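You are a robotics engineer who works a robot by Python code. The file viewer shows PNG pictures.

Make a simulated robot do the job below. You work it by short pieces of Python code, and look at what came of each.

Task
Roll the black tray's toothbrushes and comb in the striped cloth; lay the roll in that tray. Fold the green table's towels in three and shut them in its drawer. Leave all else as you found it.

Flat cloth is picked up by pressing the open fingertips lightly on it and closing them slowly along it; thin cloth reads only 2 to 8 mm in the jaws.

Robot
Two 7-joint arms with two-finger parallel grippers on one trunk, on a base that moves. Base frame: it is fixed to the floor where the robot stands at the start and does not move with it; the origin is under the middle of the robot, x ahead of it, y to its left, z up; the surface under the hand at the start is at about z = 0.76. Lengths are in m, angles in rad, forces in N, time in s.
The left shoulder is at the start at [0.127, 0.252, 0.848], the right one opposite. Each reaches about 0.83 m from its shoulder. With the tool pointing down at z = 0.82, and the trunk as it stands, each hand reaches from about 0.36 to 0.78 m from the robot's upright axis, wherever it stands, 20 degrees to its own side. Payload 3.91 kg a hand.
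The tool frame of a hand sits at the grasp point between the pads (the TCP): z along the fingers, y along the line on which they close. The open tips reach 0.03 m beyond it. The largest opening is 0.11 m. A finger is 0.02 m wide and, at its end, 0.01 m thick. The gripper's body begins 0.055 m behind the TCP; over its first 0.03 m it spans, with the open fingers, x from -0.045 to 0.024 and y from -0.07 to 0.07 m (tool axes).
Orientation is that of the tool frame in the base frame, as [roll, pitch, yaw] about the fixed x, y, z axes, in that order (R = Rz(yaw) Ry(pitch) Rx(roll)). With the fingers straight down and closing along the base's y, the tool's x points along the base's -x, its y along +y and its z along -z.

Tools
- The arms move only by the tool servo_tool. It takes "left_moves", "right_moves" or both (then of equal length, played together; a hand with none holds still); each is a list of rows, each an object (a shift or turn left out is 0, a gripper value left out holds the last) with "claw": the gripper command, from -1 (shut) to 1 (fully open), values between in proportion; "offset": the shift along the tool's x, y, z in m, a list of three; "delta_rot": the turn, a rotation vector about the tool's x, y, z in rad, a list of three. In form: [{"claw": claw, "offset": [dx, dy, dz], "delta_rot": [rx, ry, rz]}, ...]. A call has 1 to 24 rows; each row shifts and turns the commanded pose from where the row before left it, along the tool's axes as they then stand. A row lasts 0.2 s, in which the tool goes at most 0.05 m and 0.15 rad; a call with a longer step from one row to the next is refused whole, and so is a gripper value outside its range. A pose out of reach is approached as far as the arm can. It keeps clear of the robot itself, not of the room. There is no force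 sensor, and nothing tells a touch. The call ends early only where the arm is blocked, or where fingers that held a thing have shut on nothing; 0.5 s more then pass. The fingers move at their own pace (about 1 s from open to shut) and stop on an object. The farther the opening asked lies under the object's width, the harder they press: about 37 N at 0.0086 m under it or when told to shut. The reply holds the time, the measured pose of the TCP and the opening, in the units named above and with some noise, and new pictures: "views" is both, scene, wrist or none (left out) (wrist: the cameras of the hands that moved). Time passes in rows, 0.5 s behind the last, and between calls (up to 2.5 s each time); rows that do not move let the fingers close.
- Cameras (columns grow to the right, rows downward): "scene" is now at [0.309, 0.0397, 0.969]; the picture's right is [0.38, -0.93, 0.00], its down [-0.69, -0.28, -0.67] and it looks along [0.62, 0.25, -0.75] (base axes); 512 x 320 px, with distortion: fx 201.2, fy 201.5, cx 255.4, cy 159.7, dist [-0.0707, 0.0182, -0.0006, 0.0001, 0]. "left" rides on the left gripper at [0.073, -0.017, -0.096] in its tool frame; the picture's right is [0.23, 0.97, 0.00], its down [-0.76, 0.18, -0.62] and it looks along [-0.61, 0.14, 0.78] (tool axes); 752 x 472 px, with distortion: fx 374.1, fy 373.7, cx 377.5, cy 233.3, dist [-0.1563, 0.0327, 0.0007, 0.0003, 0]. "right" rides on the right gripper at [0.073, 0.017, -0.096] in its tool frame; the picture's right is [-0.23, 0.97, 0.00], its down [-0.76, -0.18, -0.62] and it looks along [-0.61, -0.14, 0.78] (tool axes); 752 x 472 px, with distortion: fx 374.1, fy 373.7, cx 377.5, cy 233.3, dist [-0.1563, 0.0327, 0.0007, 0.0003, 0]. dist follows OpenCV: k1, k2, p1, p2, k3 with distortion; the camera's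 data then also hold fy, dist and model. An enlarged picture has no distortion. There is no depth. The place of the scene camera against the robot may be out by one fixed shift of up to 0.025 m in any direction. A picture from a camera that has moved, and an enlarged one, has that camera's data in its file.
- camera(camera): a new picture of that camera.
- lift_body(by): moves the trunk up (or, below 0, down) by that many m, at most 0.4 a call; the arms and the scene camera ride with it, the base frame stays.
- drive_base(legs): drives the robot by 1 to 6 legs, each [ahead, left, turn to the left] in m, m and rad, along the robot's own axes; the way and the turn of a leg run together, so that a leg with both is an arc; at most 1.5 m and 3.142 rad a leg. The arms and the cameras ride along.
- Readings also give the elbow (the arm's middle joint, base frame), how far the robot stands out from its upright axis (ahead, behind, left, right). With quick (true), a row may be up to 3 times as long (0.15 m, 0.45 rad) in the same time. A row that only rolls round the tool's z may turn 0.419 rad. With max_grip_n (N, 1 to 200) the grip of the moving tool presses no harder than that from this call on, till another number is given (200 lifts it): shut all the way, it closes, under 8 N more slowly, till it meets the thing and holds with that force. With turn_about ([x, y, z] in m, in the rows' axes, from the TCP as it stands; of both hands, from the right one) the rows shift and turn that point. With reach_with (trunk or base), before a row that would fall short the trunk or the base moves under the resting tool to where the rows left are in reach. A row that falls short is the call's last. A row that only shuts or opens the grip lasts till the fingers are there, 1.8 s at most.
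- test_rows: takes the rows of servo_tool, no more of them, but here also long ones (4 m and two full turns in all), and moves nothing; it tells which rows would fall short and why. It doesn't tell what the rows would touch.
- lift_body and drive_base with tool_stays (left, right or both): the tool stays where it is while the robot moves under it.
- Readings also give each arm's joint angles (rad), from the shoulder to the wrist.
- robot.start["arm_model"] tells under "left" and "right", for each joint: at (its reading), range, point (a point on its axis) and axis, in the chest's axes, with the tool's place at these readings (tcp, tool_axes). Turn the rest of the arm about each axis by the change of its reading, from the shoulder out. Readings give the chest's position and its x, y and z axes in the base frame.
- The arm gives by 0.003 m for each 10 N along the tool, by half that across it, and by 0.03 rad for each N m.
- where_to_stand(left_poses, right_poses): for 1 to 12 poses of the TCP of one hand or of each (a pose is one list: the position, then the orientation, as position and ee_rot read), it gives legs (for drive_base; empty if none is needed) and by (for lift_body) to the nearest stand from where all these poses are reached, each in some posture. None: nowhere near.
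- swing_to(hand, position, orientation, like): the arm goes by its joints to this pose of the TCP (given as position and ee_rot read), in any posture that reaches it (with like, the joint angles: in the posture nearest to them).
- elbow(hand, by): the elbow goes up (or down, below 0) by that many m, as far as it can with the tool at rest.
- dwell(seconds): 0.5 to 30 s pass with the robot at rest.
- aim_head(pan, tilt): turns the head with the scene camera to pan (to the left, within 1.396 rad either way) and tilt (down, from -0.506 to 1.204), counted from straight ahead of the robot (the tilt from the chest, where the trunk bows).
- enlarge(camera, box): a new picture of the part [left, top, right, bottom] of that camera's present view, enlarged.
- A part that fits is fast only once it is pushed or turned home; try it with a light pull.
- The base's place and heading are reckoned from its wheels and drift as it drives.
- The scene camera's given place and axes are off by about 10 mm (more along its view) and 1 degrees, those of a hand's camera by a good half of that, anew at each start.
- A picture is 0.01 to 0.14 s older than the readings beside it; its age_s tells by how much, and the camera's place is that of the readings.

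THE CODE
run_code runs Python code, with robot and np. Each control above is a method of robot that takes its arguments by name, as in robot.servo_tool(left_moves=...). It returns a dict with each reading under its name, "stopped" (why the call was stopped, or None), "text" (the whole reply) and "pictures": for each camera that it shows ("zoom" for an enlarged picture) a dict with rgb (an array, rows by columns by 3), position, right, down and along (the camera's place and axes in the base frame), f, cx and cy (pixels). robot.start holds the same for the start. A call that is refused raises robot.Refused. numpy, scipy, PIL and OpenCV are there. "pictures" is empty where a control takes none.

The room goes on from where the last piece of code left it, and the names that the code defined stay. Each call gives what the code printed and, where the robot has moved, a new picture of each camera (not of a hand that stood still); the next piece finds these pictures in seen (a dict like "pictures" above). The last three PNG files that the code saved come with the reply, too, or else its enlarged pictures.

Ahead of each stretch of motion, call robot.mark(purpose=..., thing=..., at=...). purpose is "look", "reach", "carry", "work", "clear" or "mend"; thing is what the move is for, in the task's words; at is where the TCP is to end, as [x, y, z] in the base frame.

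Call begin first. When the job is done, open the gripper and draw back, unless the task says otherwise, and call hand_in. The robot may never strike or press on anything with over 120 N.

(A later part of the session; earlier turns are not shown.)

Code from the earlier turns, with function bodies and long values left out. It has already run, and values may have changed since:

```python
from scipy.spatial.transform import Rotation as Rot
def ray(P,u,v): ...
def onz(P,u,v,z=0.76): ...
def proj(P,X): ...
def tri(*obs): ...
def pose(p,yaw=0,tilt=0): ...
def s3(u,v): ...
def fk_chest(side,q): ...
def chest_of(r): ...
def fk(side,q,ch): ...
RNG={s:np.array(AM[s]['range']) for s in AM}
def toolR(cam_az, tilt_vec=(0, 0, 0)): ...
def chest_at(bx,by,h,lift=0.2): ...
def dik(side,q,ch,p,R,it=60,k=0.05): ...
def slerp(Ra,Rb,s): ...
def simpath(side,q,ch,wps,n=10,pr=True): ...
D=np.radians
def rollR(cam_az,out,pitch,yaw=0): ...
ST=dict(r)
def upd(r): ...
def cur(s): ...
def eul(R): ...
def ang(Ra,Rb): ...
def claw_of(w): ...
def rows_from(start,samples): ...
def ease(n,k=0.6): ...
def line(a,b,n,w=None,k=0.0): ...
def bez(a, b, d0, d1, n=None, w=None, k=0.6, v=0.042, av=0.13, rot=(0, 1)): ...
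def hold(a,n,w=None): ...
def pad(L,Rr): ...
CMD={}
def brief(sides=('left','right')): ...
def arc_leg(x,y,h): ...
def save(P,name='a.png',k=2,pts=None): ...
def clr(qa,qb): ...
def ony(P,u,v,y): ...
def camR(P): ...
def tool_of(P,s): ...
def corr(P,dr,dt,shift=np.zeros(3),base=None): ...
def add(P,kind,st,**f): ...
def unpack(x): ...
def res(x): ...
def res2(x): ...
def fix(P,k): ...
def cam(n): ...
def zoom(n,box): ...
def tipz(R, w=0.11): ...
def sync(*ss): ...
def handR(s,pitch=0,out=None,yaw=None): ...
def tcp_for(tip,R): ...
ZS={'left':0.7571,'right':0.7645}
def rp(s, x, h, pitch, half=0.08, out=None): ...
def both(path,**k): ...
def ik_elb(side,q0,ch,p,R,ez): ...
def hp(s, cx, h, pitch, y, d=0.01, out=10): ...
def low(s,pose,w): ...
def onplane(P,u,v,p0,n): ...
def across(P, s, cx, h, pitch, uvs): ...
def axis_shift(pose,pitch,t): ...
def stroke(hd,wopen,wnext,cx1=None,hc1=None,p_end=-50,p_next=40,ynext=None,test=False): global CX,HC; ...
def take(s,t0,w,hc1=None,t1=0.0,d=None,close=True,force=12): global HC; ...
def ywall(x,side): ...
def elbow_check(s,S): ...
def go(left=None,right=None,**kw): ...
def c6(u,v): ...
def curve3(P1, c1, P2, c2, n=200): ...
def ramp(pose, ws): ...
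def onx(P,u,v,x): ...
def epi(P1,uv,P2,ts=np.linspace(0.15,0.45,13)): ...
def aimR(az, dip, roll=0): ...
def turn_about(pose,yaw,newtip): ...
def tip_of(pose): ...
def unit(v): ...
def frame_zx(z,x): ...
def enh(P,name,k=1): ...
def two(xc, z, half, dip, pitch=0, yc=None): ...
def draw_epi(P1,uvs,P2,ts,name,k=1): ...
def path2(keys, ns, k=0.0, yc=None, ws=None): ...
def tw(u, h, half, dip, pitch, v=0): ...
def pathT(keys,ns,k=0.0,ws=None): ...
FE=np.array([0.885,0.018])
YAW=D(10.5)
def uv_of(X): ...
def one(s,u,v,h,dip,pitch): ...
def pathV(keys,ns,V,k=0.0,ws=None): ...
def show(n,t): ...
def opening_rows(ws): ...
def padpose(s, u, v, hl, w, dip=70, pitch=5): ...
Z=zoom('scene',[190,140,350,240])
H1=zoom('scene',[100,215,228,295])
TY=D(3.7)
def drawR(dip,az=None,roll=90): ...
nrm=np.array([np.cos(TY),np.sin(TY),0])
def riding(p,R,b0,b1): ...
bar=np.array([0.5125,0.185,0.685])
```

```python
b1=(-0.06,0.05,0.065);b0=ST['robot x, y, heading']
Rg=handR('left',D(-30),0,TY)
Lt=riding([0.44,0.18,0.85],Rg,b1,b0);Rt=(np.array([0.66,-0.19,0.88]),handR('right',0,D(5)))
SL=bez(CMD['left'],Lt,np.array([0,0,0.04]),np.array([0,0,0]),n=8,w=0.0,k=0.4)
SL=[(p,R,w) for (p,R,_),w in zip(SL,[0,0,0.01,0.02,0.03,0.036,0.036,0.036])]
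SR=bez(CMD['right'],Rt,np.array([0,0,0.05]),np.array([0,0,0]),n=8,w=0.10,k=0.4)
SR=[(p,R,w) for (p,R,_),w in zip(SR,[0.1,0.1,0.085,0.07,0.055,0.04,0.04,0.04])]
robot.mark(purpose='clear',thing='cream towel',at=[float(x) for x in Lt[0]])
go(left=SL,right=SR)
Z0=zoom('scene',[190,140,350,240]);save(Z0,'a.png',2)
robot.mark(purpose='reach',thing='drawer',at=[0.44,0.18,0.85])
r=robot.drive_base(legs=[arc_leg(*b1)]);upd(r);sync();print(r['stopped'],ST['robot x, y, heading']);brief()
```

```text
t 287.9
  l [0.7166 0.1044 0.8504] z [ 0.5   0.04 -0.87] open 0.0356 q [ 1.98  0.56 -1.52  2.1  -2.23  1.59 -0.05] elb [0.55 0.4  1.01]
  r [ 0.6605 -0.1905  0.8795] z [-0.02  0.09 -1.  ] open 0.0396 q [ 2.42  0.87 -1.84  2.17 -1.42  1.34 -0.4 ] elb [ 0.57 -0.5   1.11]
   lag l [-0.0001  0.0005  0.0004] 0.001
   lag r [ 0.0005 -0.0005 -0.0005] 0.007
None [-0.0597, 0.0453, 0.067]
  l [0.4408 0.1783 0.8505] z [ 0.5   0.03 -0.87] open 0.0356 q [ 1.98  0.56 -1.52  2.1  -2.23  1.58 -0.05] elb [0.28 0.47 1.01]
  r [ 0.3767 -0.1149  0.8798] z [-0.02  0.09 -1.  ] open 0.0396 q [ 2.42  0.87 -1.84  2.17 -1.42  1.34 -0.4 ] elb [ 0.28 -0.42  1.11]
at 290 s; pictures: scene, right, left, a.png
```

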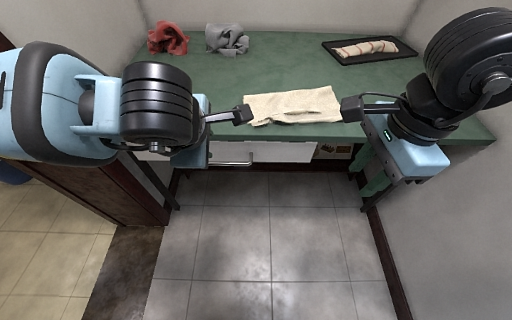

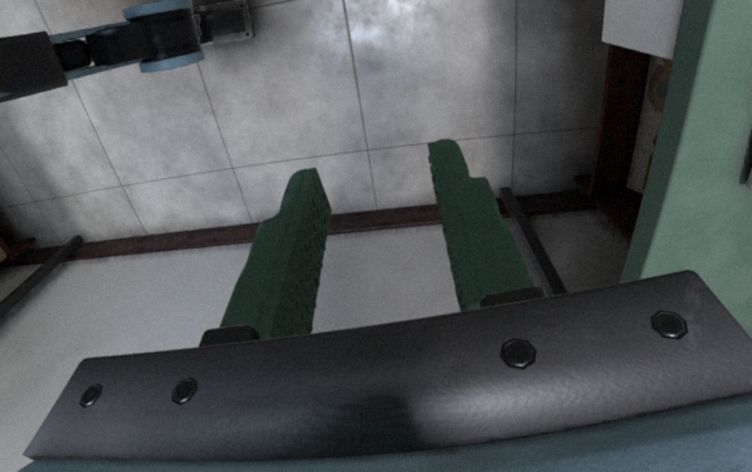

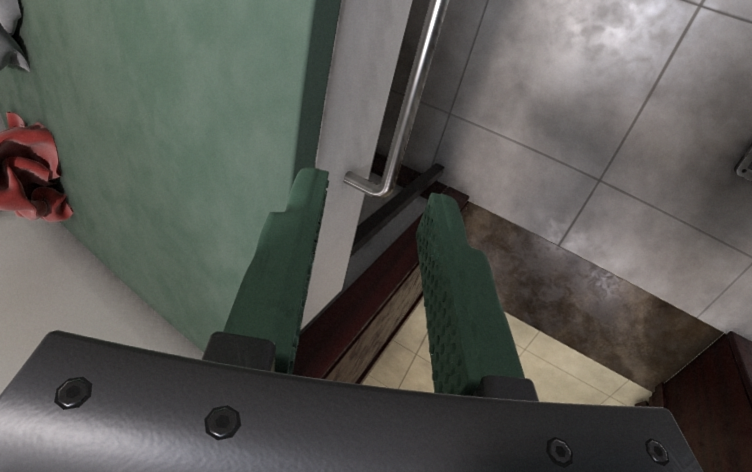

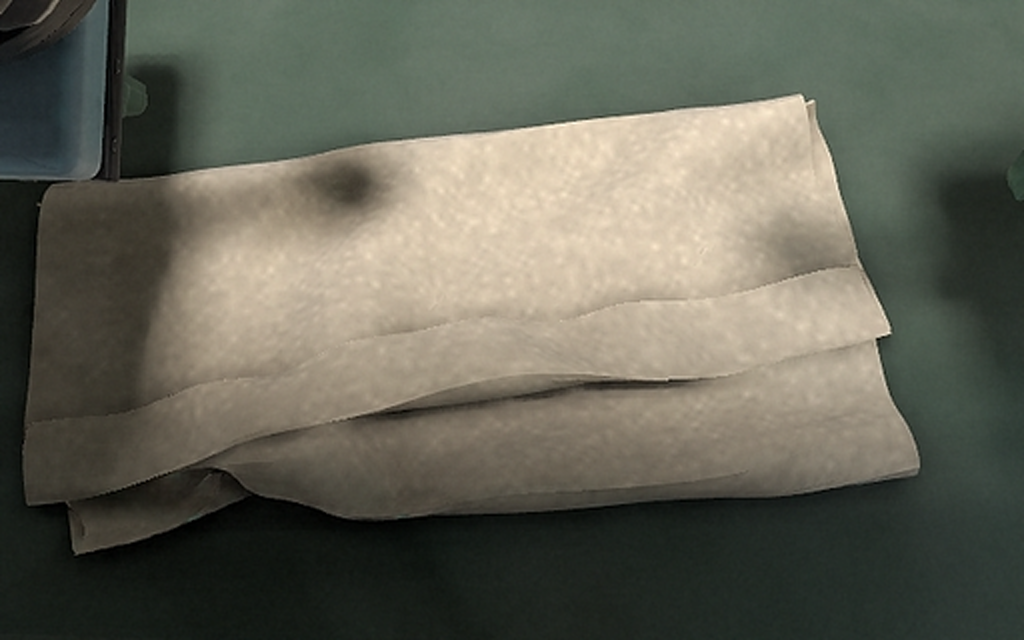

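```python
H2=zoom('scene',[195,130,323,210]);save(H2,'a.png',2)
H3=zoom('left',[260,0,560,240]);save(H3,'b.png',1);print(H3['rgb'].shape)
Pl=cam('left')
```

```text
(472, 752, 3)
at 290 s; pictures: a.png, b.png
```

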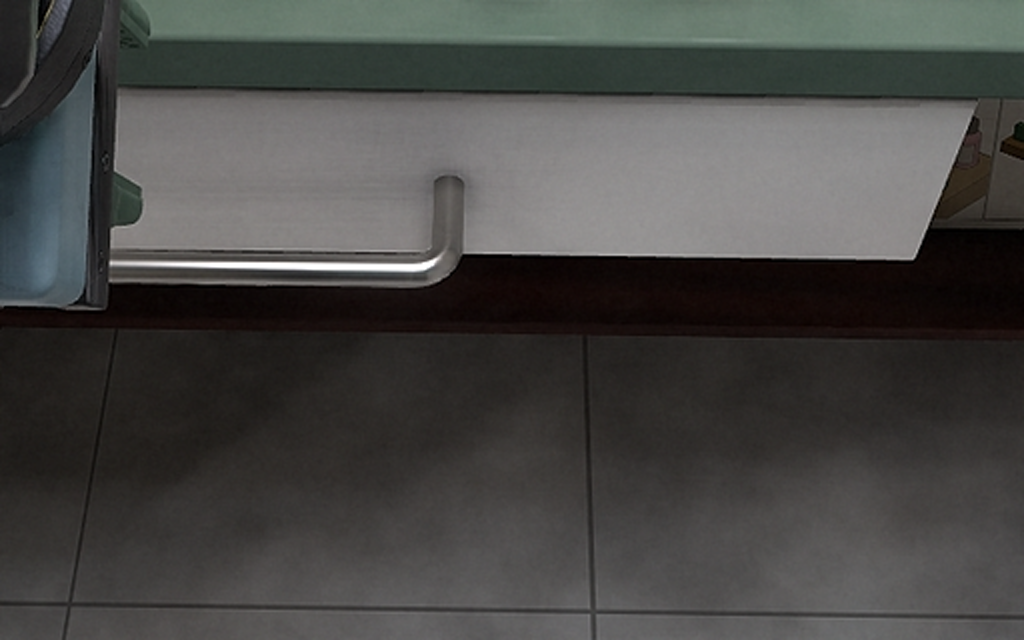

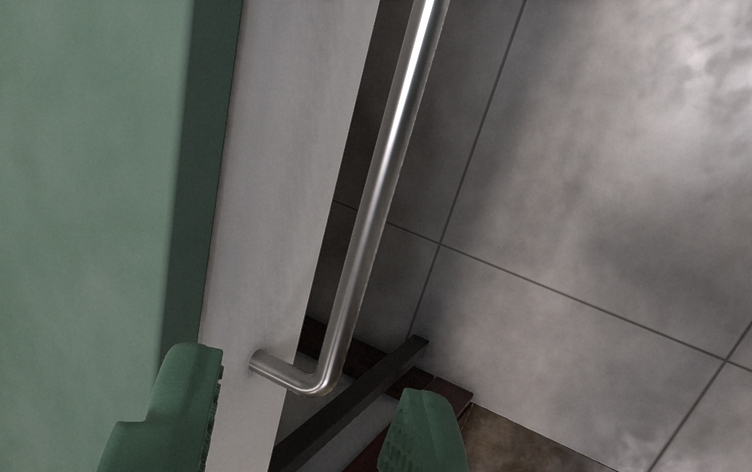

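```python
print('root R',tri((H1,843/2,241/2),(H2,449/2,181/2)))
print('root L',tri((H1,261/2,219/2),(H3,256,360)))
print('bend R',tri((H1,828/2,388/2),(H2,445/2,271/2)))
print('bend L',tri((H1,212/2,368/2),(H3,324,388)))
curve3(H3,[(431,0),(385,170),(345,320)],H1,[(215/2,366/2),(815/2,387/2)])
curve3(H3,[(431,0),(410,80)],H2,[(-300/2,264/2),(420/2,271/2)])
for u,v in[(977,101),(916,260),(600,94),(600,256),(600,43)]: print(onx(H2,u/2,v/2,0.563))
```

```text
root R (array([0.5578, 0.0976, 0.6786]), [0.0015, 0.0015])
root L (array([0.5512, 0.2912, 0.6557]), [0.0005, 0.0005])
bend R (array([0.5194, 0.0948, 0.6736]), [0.0002, 0.0002])
bend L (array([0.5088, 0.2843, 0.6574]), [0.001, 0.001])
(431, 0) (array([0.5195, 0.1149, 0.6625]), [0.0001, 0.0001])
(385, 170) (array([0.5162, 0.1743, 0.6586]), [0.0001, 0.0001])
(345, 320) (array([0.5124, 0.2461, 0.6524]), [0.0, 0.0])
(431, 0) (array([0.512 , 0.1136, 0.6823]), [0.0003, 0.0003])
(410, 80) (array([0.5089, 0.1367, 0.6846]), [0.0003, 0.0003])
[ 0.563  -0.0882  0.7352]
[ 0.563  -0.0894  0.6382]
[0.563  0.0425 0.727 ]
[0.563  0.0355 0.6272]
[0.563  0.0444 0.7534]
at 290 s; pictures: none, as the robot has not moved
```

```python
bar=np.array([0.508,0.187,0.677])
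g=bar-Rg[:,2]*0.015
pre=(g-Rg[:,2]*0.04,Rg)
robot.mark(purpose='reach',thing='drawer',at=[float(x) for x in g])
go(left=bez(CMD['left'],pre,np.array([0,0,-0.03]),-Rg[:,2]*0.03,w=0.036,k=0.6))
H4=cam('left');save(H4,'a.png',1,pts=[bar+np.array([-np.sin(TY),np.cos(TY),0])*d for d in(-0.04,-0.02,0,0.02,0.04)])
H5=zoom('scene',[150,130,278,210]);save(H5,'b.png',2)
```

```text
t 291.6
  l [0.4801 0.1853 0.7235] z [ 0.5   0.03 -0.87] open 0.0356 q [ 1.8   0.52 -1.65  1.84 -2.46  1.33 -0.11] elb [0.28 0.46 0.95]
   lag l [-0.0005  0.0001 -0.0011] 0.005
at 292 s; pictures: scene, left, a.png, b.png
```

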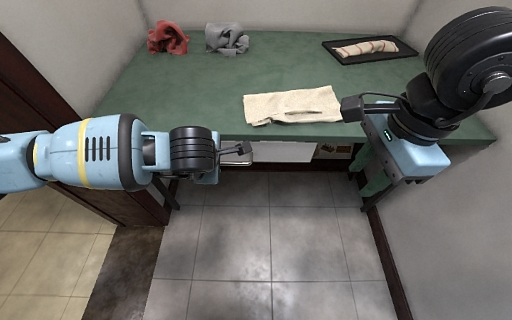

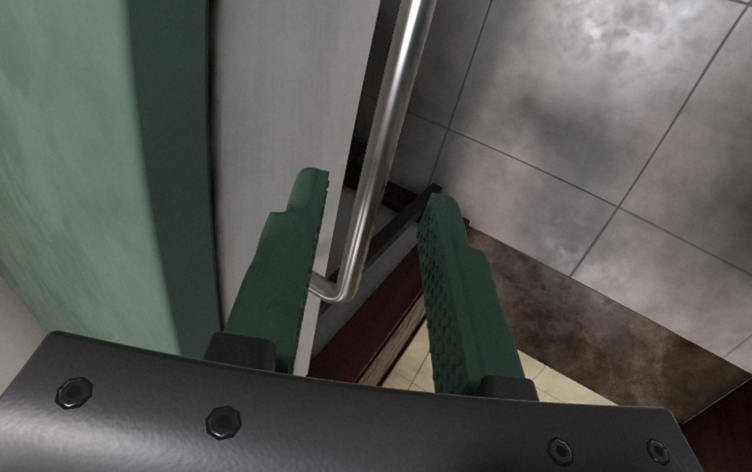

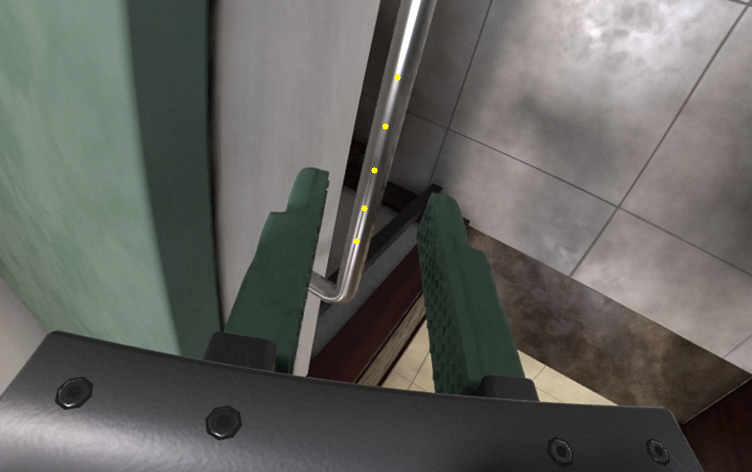

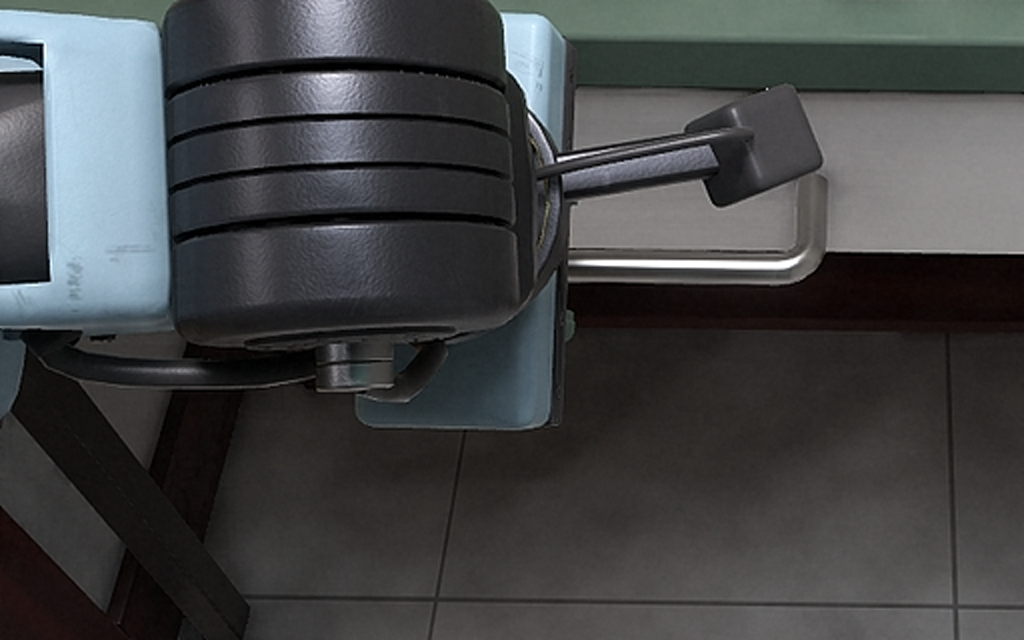

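```python
X,e=tri((H3,324,388),(H4,341,295));print(X,e)
X2,e2=tri((H3,324,388),(H4,341,295),(H1,106,184));print(X2,e2)
print(tri((H4,416,0),(H5,640/2,267/2)))
curve3(H4,[(416,5),(403,60)],H5,[(400/2,265/2),(790/2,270/2)])
```

```text
[0.5049 0.2737 0.6718] [0.0008, 0.0008]
[0.5071 0.2785 0.6671] [0.0019, 0.0008, 0.0012]
(array([0.4776, 0.1291, 0.7408]), [0.0164, 0.0164])
(416, 5) (array([0.5079, 0.1207, 0.6868]), [0.0, 0.0])
(403, 60) (array([0.5052, 0.1374, 0.6894]), [0.0001, 0.0001])
at 292 s; pictures: none, as the robot has not moved
```

```python
g=bar-Rg[:,2]*0.013
S=line(CMD['left'],(g,Rg),3,0.036,k=0.5)+hold((g,Rg),1,0.0)
go(left=S,max_grip_n=25,quiet=True)
print(ST['left_opening'],cur('left')[0]-CMD['left'][0])
robot.mark(purpose='work',thing='drawer',at=[float(x) for x in g-nrm*0.26])
go(left=[(g-nrm*d,Rg,0.0) for d in(0.004,0.012,0.025,0.04)])
```

```text
0.0119 [-0.0009  0.0004 -0.001 ]
t 295.6
  l [0.4644 0.1844 0.6877] z [ 0.5   0.03 -0.86] open 0.0119 q [ 1.72  0.52 -1.68  1.84 -2.56  1.31 -0.06] elb [0.27 0.46 0.92]
   lag l [ 0.0028  0.0004 -0.0006] 0.008
at 296 s; pictures: scene, left
```

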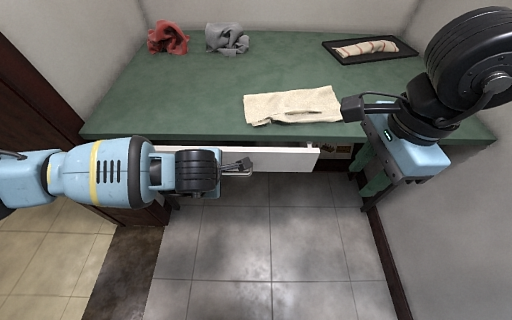

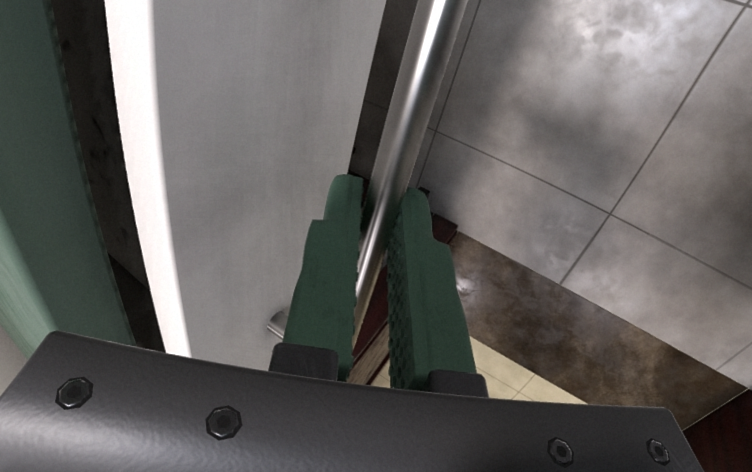

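```python
ds=[0.05,0.07,0.095,0.12,0.145,0.17,0.19,0.205,0.217,0.227,0.236,0.244,0.251,0.256,0.26]
go(left=[(g-nrm*d,Rg,0.0) for d in ds])
Z=zoom('scene',[100,110,370,280]);save(Z,'a.png',2)
```

```text
Traceback (most recent call last):
  File "code147", line 2, in <module>
    go(left=[(g-nrm*d,Rg,0.0) for d in ds])
    ~~^^^^^^^^^^^^^^^^^^^^^^^^^^^^^^^^^^^^^
  File "code66", line 19, in go
    raise RuntimeError('%s elbow too near the wall: %.3f'%(s,m))
RuntimeError: left elbow too near the wall: 0.012
at 296 s; pictures: none, as the robot has not moved
```

```python
simpath('left',np.array(ST['left_joint angles']),chest_of(ST),[(g-nrm*d,Rg) for d in(0.08,0.12,0.16,0.2,0.23,0.26)])
print(chest_of(ST)[0],chest_at(*ST['robot x, y, heading'])[0])
```

```text
l [0.422 0.181 0.688] q [ 1.77  0.54 -1.79  1.98 -2.58  1.35  0.09] err 0.000 elb [0.27 0.47 0.94] y 0.46..0.47
l [0.382 0.179 0.688] q [ 1.8   0.54 -1.89  2.1  -2.61  1.41  0.22] err 0.000 elb [0.27 0.47 0.94] y 0.47..0.47
l [0.342 0.176 0.688] q [ 1.82  0.52 -1.97  2.21 -2.65  1.47  0.34] err 0.000 elb [0.28 0.46 0.95] y 0.46..0.47
l [0.302 0.174 0.688] q [ 1.83  0.48 -2.06  2.3  -2.69  1.55  0.47] err 0.000 elb [0.28 0.45 0.94] y 0.45..0.46
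l [0.272 0.172 0.688] q [ 1.85  0.43 -2.14  2.36 -2.71  1.61  0.58] err 0.000 elb [0.29 0.44 0.95] y 0.44..0.45
l [0.242 0.17  0.688] q [ 1.86  0.35 -2.22  2.42 -2.72  1.67  0.71] err 0.000 elb [0.3  0.42 0.95] y 0.42..0.44
[0.0016 0.0516 1.0633] [0.0011 0.0496 1.0643]
at 296 s; pictures: none, as the robot has not moved
```

```python
for u,v in[(467,203),(727,333),(655,390),(503,312)]: print(onz(Pl,u,v,0.0))
Ps=cam('scene')
for u,v in[(165,226),(120,226),(104,217)]: print(onz(Ps,u,v,0.0))
```

```text
[0.4938 0.6079 0.    ]
[-0.2617  0.5438  0.    ]
[-0.2759  0.8232  0.    ]
[0.2329 0.8753 0.    ]
[0.5052 0.5978 0.    ]
[0.4795 0.8652 0.    ]
[0.5221 0.9888 0.    ]
at 296 s; pictures: none, as the robot has not moved
```

```python
def ywall(x,side):
    if side=='left': return 0.578+0.066*(x-0.5)+np.interp(x,[-0.17,-0.08,0.30,0.38],[0,0.15,0.15,0])
    return -0.607+0.066*(x-0.6)
go(left=[(g-nrm*d,Rg,0.0) for d in ds])
Z=zoom('scene',[100,110,370,280]);save(Z,'a.png',2)
```

```text
t 298.9
  l [0.2451 0.1675 0.6888] z [ 0.51  0.03 -0.86] open 0.0119 q [ 1.65  0.48 -2.02  2.41 -2.84  1.75  0.48] elb [0.26 0.45 0.89]
   lag l [ 0.003  -0.0023  0.0005] 0.016
at 299 s; pictures: scene, left, a.png
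```

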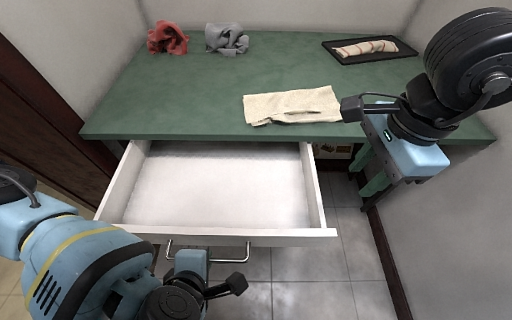

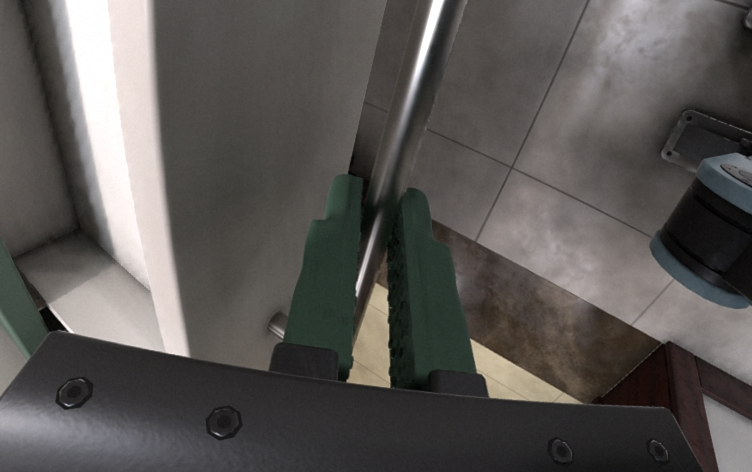

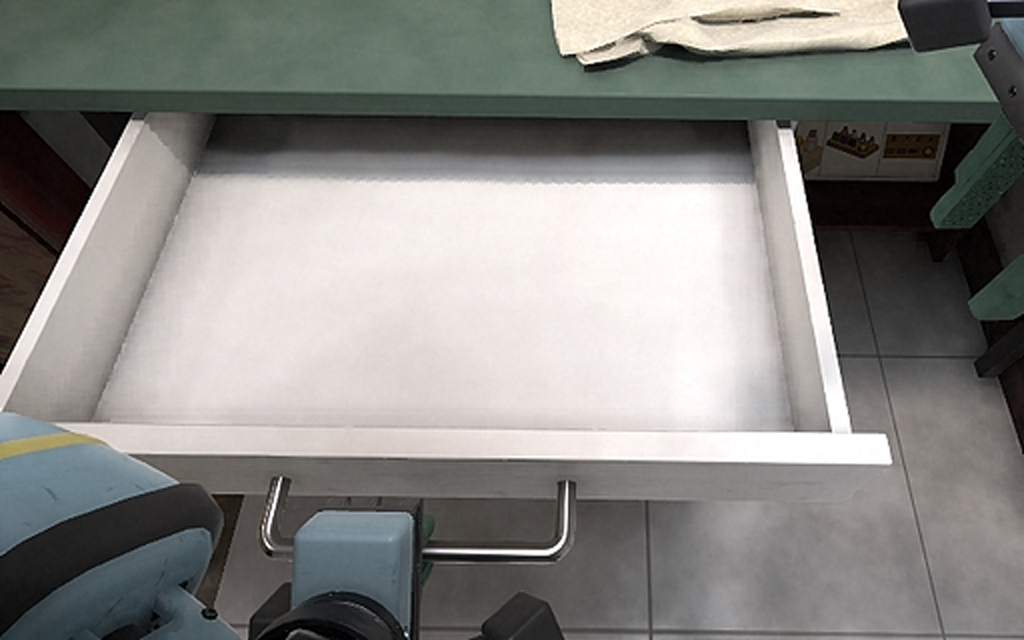

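```python
DZ=Z
side=np.array([-np.sin(TY),np.cos(TY),0])
def tf(X): return np.round([(X-bar)@nrm,(X-bar)@side,X[2]],3)
for z in(0.73,0.72,0.71):
    print('z',z)
    print(' front top',[tf(onz(DZ,u/2,v/2,z)) for u,v in[(886,435),(891,464),(300,425),(300,455)]])
    print(' right top',[tf(onz(DZ,u/2,v/2,z)) for u,v in[(778,128),(832,432),(850,432)]])
    print(' left top',[tf(onz(DZ,u/2,v/2,z)) for u,v in[(147,118),(5,405)]])
for z in(0.63,0.64,0.65):
    print('floor',z,[tf(onz(DZ,u/2,v/2,z)) for u,v in[(748,125),(797,430),(215,117),(92,420)]])
print('table edge',[tf(onz(DZ,u/2,v/2,0.761)) for u,v in[(150,90),(780,98)]])
```

```text
z 0.73
 front top [array([-0.198, -0.28 ,  0.73 ]), array([-0.214, -0.279,  0.73 ]), array([-0.195,  0.063,  0.73 ]), array([-0.212,  0.059,  0.73 ])]
 right top [array([ 0.035, -0.25 ,  0.73 ]), array([-0.196, -0.248,  0.73 ]), array([-0.196, -0.259,  0.73 ])]
 left top [array([0.039, 0.237, 0.73 ]), array([-0.184,  0.24 ,  0.73 ])]
z 0.72
 front top [array([-0.195, -0.284,  0.72 ]), array([-0.212, -0.283,  0.72 ]), array([-0.192,  0.067,  0.72 ]), array([-0.209,  0.063,  0.72 ])]
 right top [array([ 0.044, -0.254,  0.72 ]), array([-0.193, -0.252,  0.72 ]), array([-0.193, -0.262,  0.72 ])]
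 left top [array([0.048, 0.245, 0.72 ]), array([-0.181,  0.248,  0.72 ])]
z 0.71
 front top [array([-0.192, -0.288,  0.71 ]), array([-0.209, -0.287,  0.71 ]), array([-0.189,  0.071,  0.71 ]), array([-0.206,  0.067,  0.71 ])]
 right top [array([ 0.052, -0.257,  0.71 ]), array([-0.19 , -0.255,  0.71 ]), array([-0.19 , -0.266,  0.71 ])]
 left top [array([0.056, 0.253, 0.71 ]), array([-0.178,  0.256,  0.71 ])]
floor 0.63 [array([ 0.123, -0.256,  0.63 ]), array([-0.165, -0.257,  0.63 ]), array([0.127, 0.254, 0.63 ]), array([-0.162,  0.253,  0.63 ])]
floor 0.64 [array([ 0.115, -0.253,  0.64 ]), array([-0.168, -0.254,  0.64 ]), array([0.118, 0.247, 0.64 ]), array([-0.165,  0.246,  0.64 ])]
floor 0.65 [array([ 0.106, -0.25 ,  0.65 ]), array([-0.171, -0.251,  0.65 ]), array([0.109, 0.24 , 0.65 ]), array([-0.168,  0.24 ,  0.65 ])]
table edge [array([0.04 , 0.22 , 0.761]), array([ 0.038, -0.245,  0.761])]
at 299 s; pictures: none, as the robot has not moved
```

```python
def dw(a,b,z,half,out=5,pitch=0):
    # both tips in the drawer's frame (a along the pull, b to the left), tips at true height z
    c=bar+nrm*a+side*b;o={}
    for s,sg in(('left',1),('right',-1)):
        R=handR(s,D(pitch),D(out),TY);t=c+side*sg*half;t[2]=z+ZS[s]-0.761;o[s]=(tcp_for(t,R),R)
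    return o
for b1 in[(0.05,0.06,0.065),(0.08,0.06,0.065),(0.11,0.06,0.065)]:
    print(b1);ch=chest_at(*b1)
    for s,sg in(('left',1),('right',-1)):
        q=np.array(ST[s+'_joint angles'])
        W=[one(s,0.16,sg*0.11,0.1,85,6),one(s,0.16,sg*0.11,0,85,6),one(s,0.22,sg*0.11,0.15,85,0),dw(-0.17,-0.07,0.9,0.11)[s],dw(-0.17,-0.07,0.775,0.11)[s],dw(-0.045,-0.07,0.645,0.11)[s]]
        simpath(s,q,ch,W)
print({k:v for k,v in ST.items() if 'stand' in k or 'ahead' in k})
```

```text
(0.05, 0.06, 0.065)
l [0.71  0.1   0.887] q [ 2.17 -0.3  -1.51  0.14 -1.49  1.64 -0.99] err 0.003 elb [0.43 0.21 1.07] y 0.21..0.47
l [0.71  0.1   0.787] q [ 2.01 -0.18 -1.58  0.4  -1.5   1.48 -0.88] err 0.010 elb [0.44 0.25 1.01] y 0.22..0.25
l [0.648 0.089 0.937] q [ 2.27  0.08 -1.55  1.09 -1.44  1.58 -0.44] err 0.000 elb [0.44 0.34 1.1 ] y 0.27..0.34
l [0.336 0.219 0.926] q [ 2.33  0.77 -1.49  2.49 -1.33  1.49  0.21] err 0.018 elb [0.35 0.54 1.11] y 0.37..0.54
l [0.336 0.219 0.801] q [ 2.02  0.77 -1.74  2.49 -1.84  1.42  0.23] err 0.022 elb [0.36 0.54 1.02] y 0.54..0.54
l [0.46  0.227 0.671] q [ 1.82  0.68 -1.81  1.97 -1.97  1.2  -0.19] err 0.000 elb [0.36 0.52 0.96] y 0.52..0.54
r [ 0.751 -0.121  0.894] q [ 2.24  0.24 -1.75  0.55 -1.28  1.65 -1.38] err 0.000 elb [ 0.48 -0.22  1.08] y -0.40..-0.22
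r [ 0.751 -0.121  0.794] q [ 2.07  0.21 -1.75  0.49 -1.33  1.51 -1.42] err 0.000 elb [ 0.48 -0.21  1.02] y -0.22..-0.21
r [ 0.689 -0.133  0.944] q [ 2.35  0.59 -1.69  1.25 -1.33  1.58 -1.04] err 0.000 elb [ 0.44 -0.33  1.11] y -0.33..-0.23
r [ 0.35  -0.006  0.933] q [ 2.46  0.56 -1.58  2.46 -1.3   1.39  0.32] err 0.000 elb [ 0.44 -0.32  1.15] y -0.37..-0.32
r [ 0.35  -0.006  0.808] q [ 2.17  0.52 -1.82  2.47 -1.78  1.33  0.39] err 0.000 elb [ 0.46 -0.31  1.05] y -0.32..-0.31
r [0.475 0.002 0.678] q [ 1.92  0.5  -1.9   1.92 -1.91  1.15 -0.06] err 0.000 elb [ 0.45 -0.3   0.98] y -0.31..-0.30
(0.08, 0.06, 0.065)
l [0.71  0.1   0.887] q [ 2.15 -0.03 -1.48  0.75 -1.5   1.63 -0.66] err 0.000 elb [0.48 0.3  1.06] y 0.30..0.47
l [0.71  0.1   0.787] q [ 2.01 -0.05 -1.58  0.7  -1.52  1.47 -0.71] err 0.000 elb [0.47 0.29 1.01] y 0.29..0.30
l [0.648 0.089 0.937] q [ 2.27  0.15 -1.54  1.27 -1.44  1.57 -0.32] err 0.000 elb [0.47 0.36 1.1 ] y 0.30..0.36
l [0.336 0.219 0.926] q [ 2.34  0.77 -1.45  2.49 -1.31  1.49  0.31] err 0.048 elb [0.38 0.54 1.11] y 0.39..0.54
l [0.336 0.219 0.801] q [ 2.02  0.77 -1.76  2.49 -1.89  1.44  0.33] err 0.052 elb [0.38 0.54 1.01] y 0.54..0.54
l [0.46  0.227 0.671] q [ 1.82  0.7  -1.84  2.07 -2.03  1.2  -0.11] err 0.000 elb [0.38 0.53 0.96] y 0.53..0.54
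r [ 0.751 -0.121  0.894] q [ 2.26  0.4  -1.75  0.9  -1.28  1.61 -1.2 ] err 0.000 elb [ 0.5  -0.27  1.09] y -0.40..-0.27
r [ 0.751 -0.121  0.794] q [ 2.1   0.39 -1.76  0.87 -1.35  1.46 -1.23] err 0.000 elb [ 0.5  -0.26  1.03] y -0.27..-0.26
r [ 0.689 -0.133  0.944] q [ 2.36  0.67 -1.68  1.42 -1.33  1.57 -0.94] err 0.000 elb [ 0.46 -0.35  1.11] y -0.35..-0.28
r [ 0.35  -0.006  0.933] q [ 2.4   0.51 -1.49  2.49 -1.31  1.43  0.45] err 0.013 elb [ 0.48 -0.3   1.13] y -0.38..-0.30
r [ 0.35  -0.006  0.808] q [ 2.09  0.49 -1.78  2.49 -1.83  1.4   0.5 ] err 0.020 elb [ 0.49 -0.3   1.03] y -0.30..-0.30
r [0.475 0.002 0.678] q [ 1.89  0.52 -1.89  2.01 -1.98  1.19  0.02] err 0.000 elb [ 0.47 -0.31  0.97] y -0.31..-0.30
(0.11, 0.06, 0.065)
l [0.71  0.1   0.887] q [ 2.14  0.08 -1.48  1.01 -1.49  1.62 -0.51] err 0.000 elb [0.51 0.33 1.05] y 0.33..0.47
l [0.71  0.1   0.787] q [ 2.01  0.06 -1.59  0.97 -1.53  1.45 -0.55] err 0.000 elb [0.5  0.33 1.01] y 0.33..0.33
l [0.648 0.089 0.937] q [ 2.28  0.2  -1.54  1.43 -1.43  1.56 -0.22] err 0.000 elb [0.5  0.37 1.1 ] y 0.34..0.37
l [0.336 0.219 0.926] q [ 2.34  0.77 -1.41  2.49 -1.27  1.48  0.4 ] err 0.078 elb [0.41 0.54 1.11] y 0.40..0.54
l [0.336 0.219 0.801] q [ 2.    0.77 -1.79  2.49 -1.94  1.46  0.42] err 0.085 elb [0.41 0.54 1.01] y 0.54..0.55
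l [0.46  0.227 0.671] q [ 1.81  0.73 -1.87  2.16 -2.09  1.21 -0.02] err 0.000 elb [0.41 0.53 0.96] y 0.53..0.54
r [ 0.751 -0.121  0.894] q [ 2.28  0.51 -1.75  1.13 -1.29  1.58 -1.08] err 0.000 elb [ 0.52 -0.3   1.09] y -0.40..-0.30
r [ 0.751 -0.121  0.794] q [ 2.12  0.49 -1.77  1.11 -1.37  1.43 -1.1 ] err 0.000 elb [ 0.52 -0.3   1.04] y -0.30..-0.30
r [ 0.689 -0.133  0.944] q [ 2.37  0.73 -1.67  1.57 -1.34  1.57 -0.86] err 0.000 elb [ 0.48 -0.37  1.11] y -0.37..-0.31
r [ 0.35  -0.006  0.933] q [ 2.38  0.46 -1.43  2.49 -1.3   1.44  0.58] err 0.036 elb [ 0.51 -0.29  1.13] y -0.39..-0.29
r [ 0.35  -0.006  0.808] q [ 2.1   0.43 -1.8   2.49 -1.86  1.41  0.64] err 0.042 elb [ 0.52 -0.28  1.03] y -0.29..-0.28
r [0.475 0.002 0.678] q [ 1.9   0.51 -1.94  2.1  -2.03  1.19  0.13] err 0.000 elb [ 0.51 -0.3   0.97] y -0.30..-0.28
{'stands out': [0.48, 0.31, 0.45, 0.56]}
at 299 s; pictures: none, as the robot has not moved
```

```python
for b1 in[(0.06,0.03,0.07),(0.07,0.02,0.10)]:
    print(b1);ch=chest_at(*b1)
    for s,sg in(('left',1),('right',-1)):
        q=np.array(ST[s+'_joint angles'])
        W=[one(s,0.16,sg*0.11,0.05,85,6),one(s,0.16,sg*0.11,0,85,6),one(s,0.22,sg*0.11,0.15,85,0),dw(-0.15,-0.07,0.88,0.11,5,12)[s],dw(-0.165,-0.07,0.775,0.11,5,15)[s],dw(-0.1,-0.07,0.73,0.11,5,10)[s],dw(-0.045,-0.07,0.645,0.11)[s]]
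        simpath(s,q,ch,W)
```

```text
(0.06, 0.03, 0.07)
l [0.71  0.1   0.837] q [ 2.08 -0.05 -1.52  0.59 -1.52  1.56 -0.81] err 0.000 elb [0.45 0.26 1.03] y 0.26..0.44
l [0.71  0.1   0.787] q [ 2.01 -0.08 -1.56  0.52 -1.52  1.49 -0.85] err 0.000 elb [0.45 0.25 1.01] y 0.25..0.26
l [0.648 0.089 0.937] q [ 2.26  0.18 -1.54  1.21 -1.44  1.59 -0.42] err 0.000 elb [0.45 0.34 1.09] y 0.27..0.34
l [0.362 0.22  0.905] q [ 2.24  0.88 -1.53  2.41 -1.23  1.52 -0.04] err 0.000 elb [0.34 0.54 1.08] y 0.37..0.54
l [0.348 0.219 0.8  ] q [ 2.02  0.88 -1.71  2.4  -1.53  1.4  -0.06] err 0.000 elb [0.34 0.54 1.02] y 0.54..0.54
l [0.411 0.223 0.756] q [ 1.95  0.83 -1.73  2.2  -1.67  1.35 -0.2 ] err 0.000 elb [0.34 0.53 1.  ] y 0.53..0.54
l [0.46  0.227 0.671] q [ 1.79  0.77 -1.78  2.02 -1.99  1.2  -0.24] err 0.000 elb [0.35 0.51 0.96] y 0.51..0.53
r [ 0.751 -0.121  0.844] q [ 2.17  0.26 -1.75  0.67 -1.3   1.55 -1.28] err 0.000 elb [ 0.49 -0.25  1.06] y -0.43..-0.25
r [ 0.751 -0.121  0.794] q [ 2.08  0.23 -1.74  0.62 -1.35  1.49 -1.31] err 0.000 elb [ 0.49 -0.24  1.03] y -0.25..-0.24
r [ 0.689 -0.133  0.944] q [ 2.35  0.56 -1.68  1.3  -1.33  1.58 -0.95] err 0.000 elb [ 0.46 -0.35  1.11] y -0.35..-0.26
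r [ 0.376 -0.005  0.913] q [ 2.36  0.48 -1.63  2.25 -1.2   1.36  0.17] err 0.000 elb [ 0.47 -0.32  1.12] y -0.37..-0.32
r [ 0.363 -0.005  0.807] q [ 2.13  0.46 -1.78  2.25 -1.47  1.27  0.19] err 0.000 elb [ 0.47 -0.32  1.04] y -0.32..-0.32
r [ 0.425 -0.001  0.763] q [ 2.05  0.46 -1.81  2.07 -1.61  1.27  0.04] err 0.000 elb [ 0.47 -0.32  1.02] y -0.32..-0.32
r [0.475 0.002 0.678] q [ 1.9   0.43 -1.88  1.9  -1.93  1.18 -0.  ] err 0.000 elb [ 0.47 -0.31  0.97] y -0.32..-0.31
(0.07, 0.02, 0.1)
l [0.71  0.1   0.837] q [ 2.08 -0.04 -1.52  0.66 -1.52  1.56 -0.79] err 0.000 elb [0.46 0.27 1.03] y 0.27..0.44
l [0.71  0.1   0.787] q [ 2.01 -0.07 -1.57  0.6  -1.52  1.48 -0.83] err 0.000 elb [0.45 0.26 1.01] y 0.26..0.27
l [0.648 0.089 0.937] q [ 2.27  0.18 -1.54  1.24 -1.44  1.58 -0.41] err 0.000 elb [0.45 0.34 1.1 ] y 0.28..0.34
l [0.362 0.22  0.905] q [ 2.25  0.89 -1.54  2.42 -1.23  1.52 -0.06] err 0.000 elb [0.33 0.54 1.08] y 0.37..0.54
l [0.348 0.219 0.8  ] q [ 2.02  0.88 -1.72  2.41 -1.53  1.4  -0.08] err 0.000 elb [0.33 0.54 1.02] y 0.54..0.54
l [0.411 0.223 0.756] q [ 1.95  0.83 -1.74  2.21 -1.67  1.35 -0.22] err 0.000 elb [0.34 0.53 1.  ] y 0.53..0.54
l [0.46  0.227 0.671] q [ 1.79  0.77 -1.78  2.03 -1.99  1.2  -0.26] err 0.000 elb [0.34 0.51 0.96] y 0.51..0.53
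r [ 0.751 -0.121  0.844] q [ 2.18  0.35 -1.76  0.85 -1.31  1.53 -1.17] err 0.000 elb [ 0.5  -0.28  1.06] y -0.43..-0.28
r [ 0.751 -0.121  0.794] q [ 2.09  0.34 -1.75  0.81 -1.35  1.46 -1.19] err 0.000 elb [ 0.5  -0.27  1.03] y -0.28..-0.27
r [ 0.689 -0.133  0.944] q [ 2.36  0.62 -1.67  1.39 -1.34  1.57 -0.89] err 0.000 elb [ 0.47 -0.36  1.11] y -0.36..-0.29
r [ 0.376 -0.005  0.913] q [ 2.36  0.48 -1.62  2.28 -1.21  1.35  0.24] err 0.000 elb [ 0.49 -0.32  1.12] y -0.38..-0.32
r [ 0.363 -0.005  0.807] q [ 2.13  0.46 -1.78  2.28 -1.49  1.26  0.26] err 0.000 elb [ 0.49 -0.31  1.04] y -0.32..-0.31
r [ 0.425 -0.001  0.763] q [ 2.04  0.47 -1.81  2.11 -1.63  1.27  0.11] err 0.000 elb [ 0.49 -0.32  1.02] y -0.32..-0.31
r [0.475 0.002 0.678] q [ 1.89  0.43 -1.88  1.94 -1.95  1.19  0.06] err 0.000 elb [ 0.48 -0.31  0.97] y -0.31..-0.31
at 299 s; pictures: none, as the robot has not moved
```

```python
b1=(0.07,0.025,0.085);b0=ST['robot x, y, heading']
hov={s:one(s,0.17,sg*0.11,0.055,85,6) for s,sg in(('left',1),('right',-1))}
Lt=riding(*hov['left'],b1,b0);Rt=riding(*hov['right'],b1,b0)
p0=cur('left')[0].copy()
a0=(p0,Rg);a1=(p0+[-0.005,0,0.022],handR('left',D(-27),0,TY));a2=(p0+[-0.002,0,0.06],handR('left',D(-20),0,TY))
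SL=[a0+(0.038,),a1+(0.038,),a2+(0.038,)]+bez(a2,Lt,np.array([0.01,0,0.12]),np.array([-0.1,0,0.02]),n=12,w=0.032,k=0.3)
SR=hold(CMD['right'],3,0.04)+bez(CMD['right'],Rt,np.array([0.03,0,0]),np.array([-0.03,0,0.01]),n=12,w=0.032,k=0.6)
if go(left=SL,right=SR,test=True):
    robot.mark(purpose='reach',thing='cream towel',at=[float(x) for x in hov['left'][0]])
    go(left=SL,right=SR,max_grip_n=200)
    r=robot.drive_base(legs=[arc_leg(*b1)]);upd(r);sync();print(r['stopped'],ST['robot x, y, heading']);brief()
```

```text
left wall clearance 0.177 end q [ 2.06  0.03 -1.47  0.8  -1.56  1.59 -0.69] elbow [0.34 0.3  1.03]
right wall clearance 0.132 end q [ 2.2   0.37 -1.77  0.91 -1.29  1.52 -1.15] elbow [ 0.36 -0.27  1.07]
every row is in reach
t 303.0
  l [0.5713 0.1069 0.8411] z [-0.09 -0.1  -0.99] open 0.0319 q [ 2.04  0.02 -1.42  0.8  -1.62  1.61 -0.69] elb [0.33 0.3  1.02]
  r [ 0.6083 -0.1143  0.8487] z [-0.11  0.07 -0.99] open 0.0317 q [ 2.21  0.38 -1.78  0.92 -1.28  1.52 -1.15] elb [ 0.36 -0.27  1.07]
   lag l [-0.0003 -0.0005 -0.0007] 0.002
   lag r [-0.0004  0.0005 -0.0005] 0.005
None [0.0716, 0.026, 0.077]
  l [0.6988 0.0963 0.841 ] z [-0.08 -0.1  -0.99] open 0.0319 q [ 2.04  0.02 -1.42  0.8  -1.62  1.61 -0.69] elb [0.46 0.29 1.02]
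  r [ 0.7391 -0.1249  0.849 ] z [-0.11  0.07 -0.99] open 0.0317 q [ 2.21  0.38 -1.78  0.92 -1.28  1.52 -1.15] elb [ 0.49 -0.29  1.07]
at 305 s; pictures: scene, right, left
```

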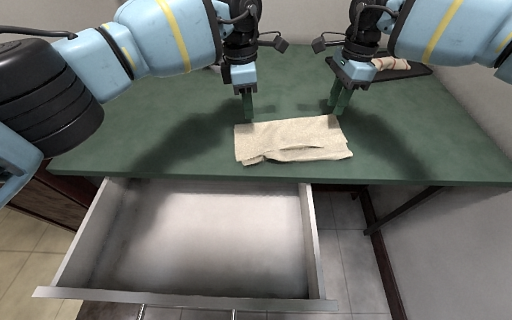

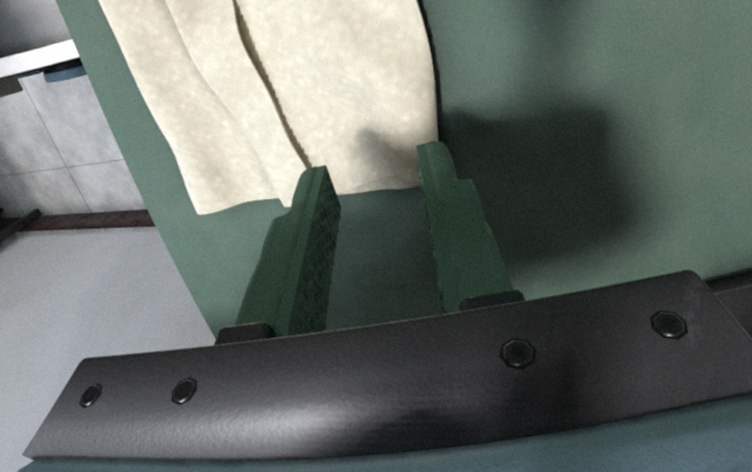

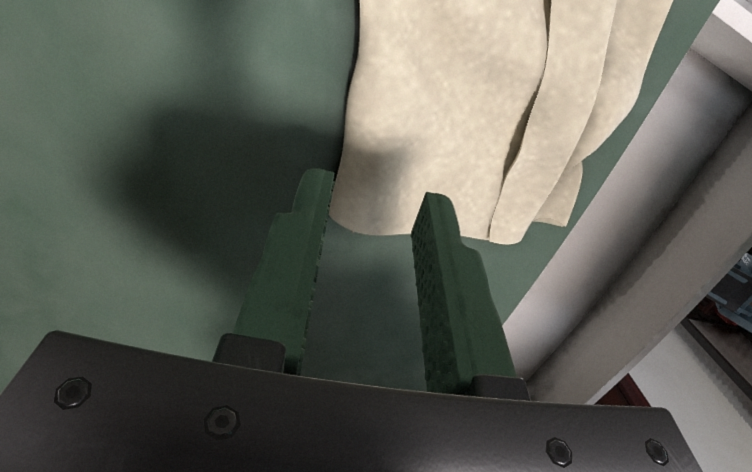

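```python
Pl=cam('left');Pr=cam('right')
print([uv_of(onz(Pl,u,v,0.757+0.008)) for u,v in[(360,5),(357,55),(347,110),(342,150),(335,185),(330,210),(360,235),(490,240),(565,226)]])
print([uv_of(onz(Pr,u,v,0.7645+0.008)) for u,v in[(417,2),(430,45),(436,90),(438,135),(420,186),(340,196),(198,214)]])
print([uv_of(tip_of(cur(s))) for s in('left','right')])
Z=zoom('scene',[215,85,375,185]);save(Z,'a.png',2)
Zl=zoom('left',[260,90,460,260]);save(Zl,'b.png',1)
Zr=zoom('right',[320,60,520,230]);save(Zr,'c.png',1)
```

```text
[(0.157, 0.046), (0.159, 0.065), (0.16, 0.089), (0.161, 0.108), (0.161, 0.127), (0.161, 0.142), (0.179, 0.155), (0.256, 0.147), (0.301, 0.13)]
[(0.149, -0.057), (0.147, -0.076), (0.148, -0.095), (0.15, -0.117), (0.164, -0.142), (0.207, -0.141), (0.3, -0.137)]
[(0.172, 0.108), (0.173, -0.111)]
at 305 s; pictures: a.png, b.png, c.png
```

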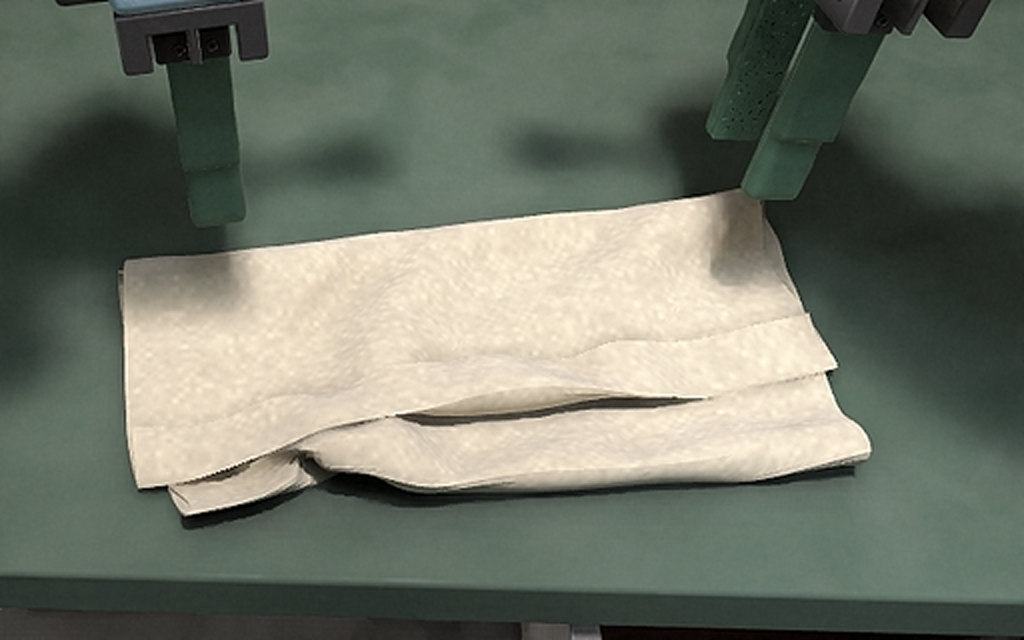

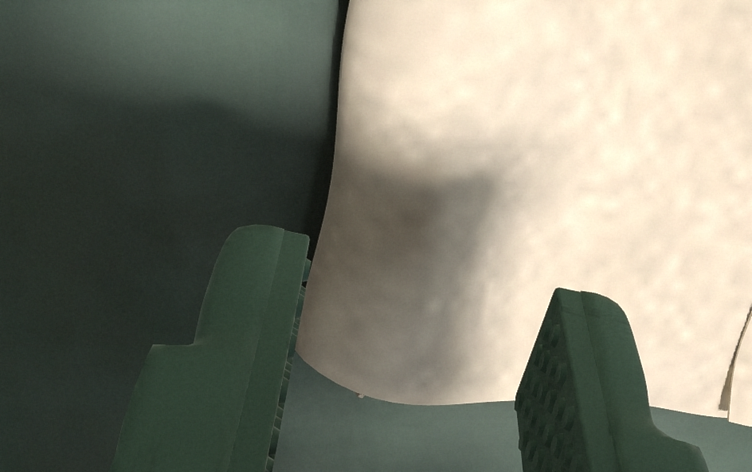

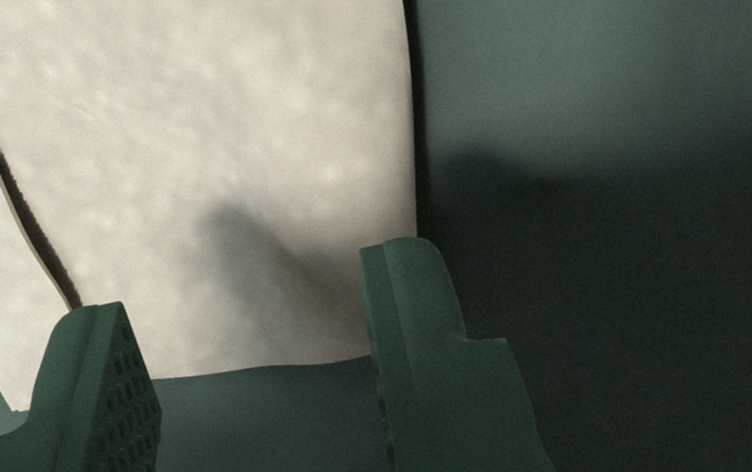

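```python
print(uv_of(onz(Zl,360,397,0.76)))
def innerpose(s,u,v,h,w,dip=85,pitch=6):
    # near finger's pad tip at u, v, h above the thin-cloth contact height
    R=handR(s,D(pitch),D(90-dip));c=FE-u*np.array([np.cos(YAW),np.sin(YAW)])+v*np.array([-np.sin(YAW),np.cos(YAW)])
    sg=-1 if s=='right' else 1
    return np.array([c[0],c[1],ZS[s]+h])-R@[0,sg*w/2,0.03],R
UI={'left':0.190,'right':0.178};VV={'left':0.112,'right':-0.106};HH={'left':0.003,'right':0.003}
S={}
for s in UI:
    t=innerpose(s,UI[s],VV[s],HH[s],0.038)
    S[s]=bez(CMD[s],t,np.array([0,0,-0.01]),np.array([0,0,0.03]),n=5,w=0.038,k=0.7)
robot.mark(purpose='reach',thing='cream towel',at=[float(x) for x in S['left'][-1][0]])
go(**S)
```

```text
(0.176, 0.157)
t 306.2
  l [0.6982 0.0998 0.7883] z [-0.08 -0.1  -0.99] open 0.0378 q [ 1.96  0.02 -1.44  0.77 -1.65  1.53 -0.72] elb [0.46 0.29 1.  ]
  r [ 0.7515 -0.1174  0.7973] z [-0.11  0.07 -0.99] open 0.0374 q [ 2.11  0.29 -1.79  0.76 -1.31  1.46 -1.23] elb [ 0.5  -0.26  1.04]
   lag l [-0.0007 -0.0003  0.0005] 0.004
   lag r [ 0.0001 -0.0002  0.0021] 0.008
at 306 s; pictures: scene, right, left
```

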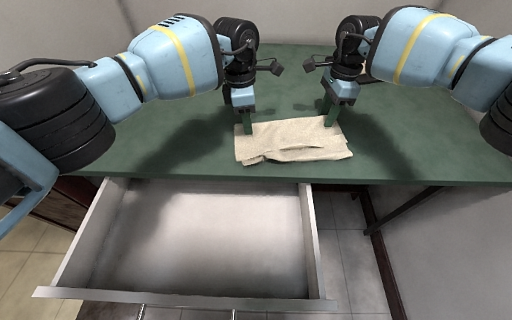

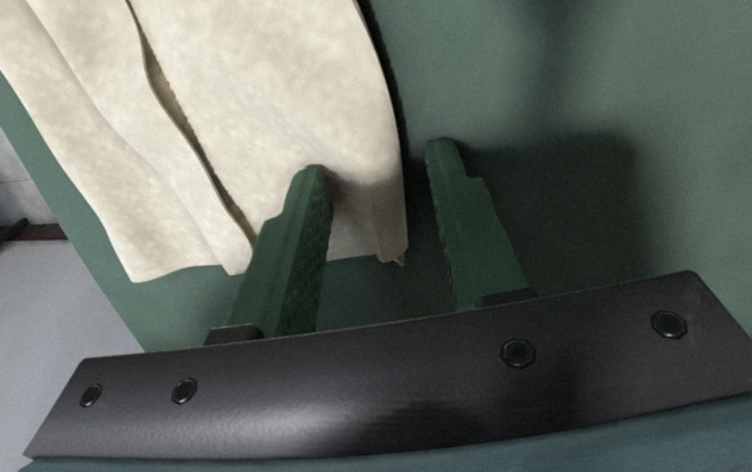

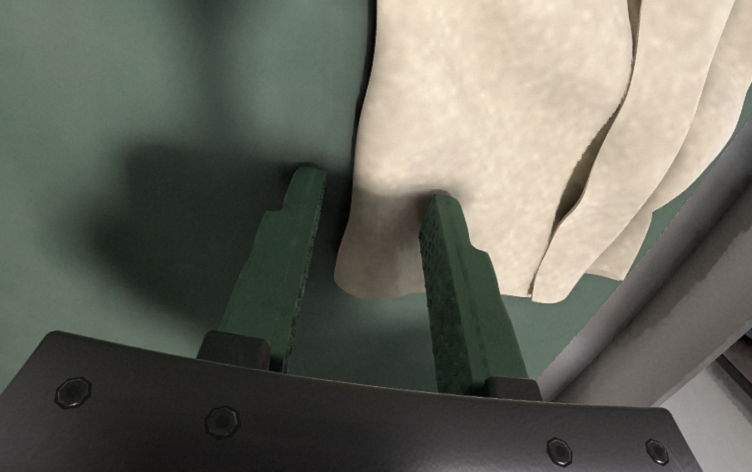

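```python
HH={'left':0.002,'right':0.0035}
S={s:[innerpose(s,UI[s],VV[s],HH[s],max(w,0.004))+(w,) for w in(0.031,0.024,0.017,0.010,0.0)] for s in UI}
go(**S)
print(ST['left_opening'],ST['right_opening'])
Zl=zoom('left',[260,120,500,330]);save(Zl,'b.png',1)
Zr=zoom('right',[260,100,500,310]);save(Zr,'c.png',1)
```

```text
t 307.8
  l [0.6822 0.0979 0.7899] z [-0.09 -0.1  -0.99] open 0.0037 q [ 1.96  0.07 -1.45  0.91 -1.65  1.53 -0.64] elb [0.46 0.3  0.99]
  r [ 0.7349 -0.1169  0.8028] z [-0.12  0.07 -0.99] open 0.0035 q [ 2.13  0.36 -1.79  0.91 -1.32  1.45 -1.15] elb [ 0.49 -0.28  1.04]
   lag l [-0.0001  0.0009  0.0013] 0.003
   lag r [0.0001 0.0034 0.0053] 0.005
0.0037 0.0035
at 308 s; pictures: scene, right, left, b.png, c.png
```

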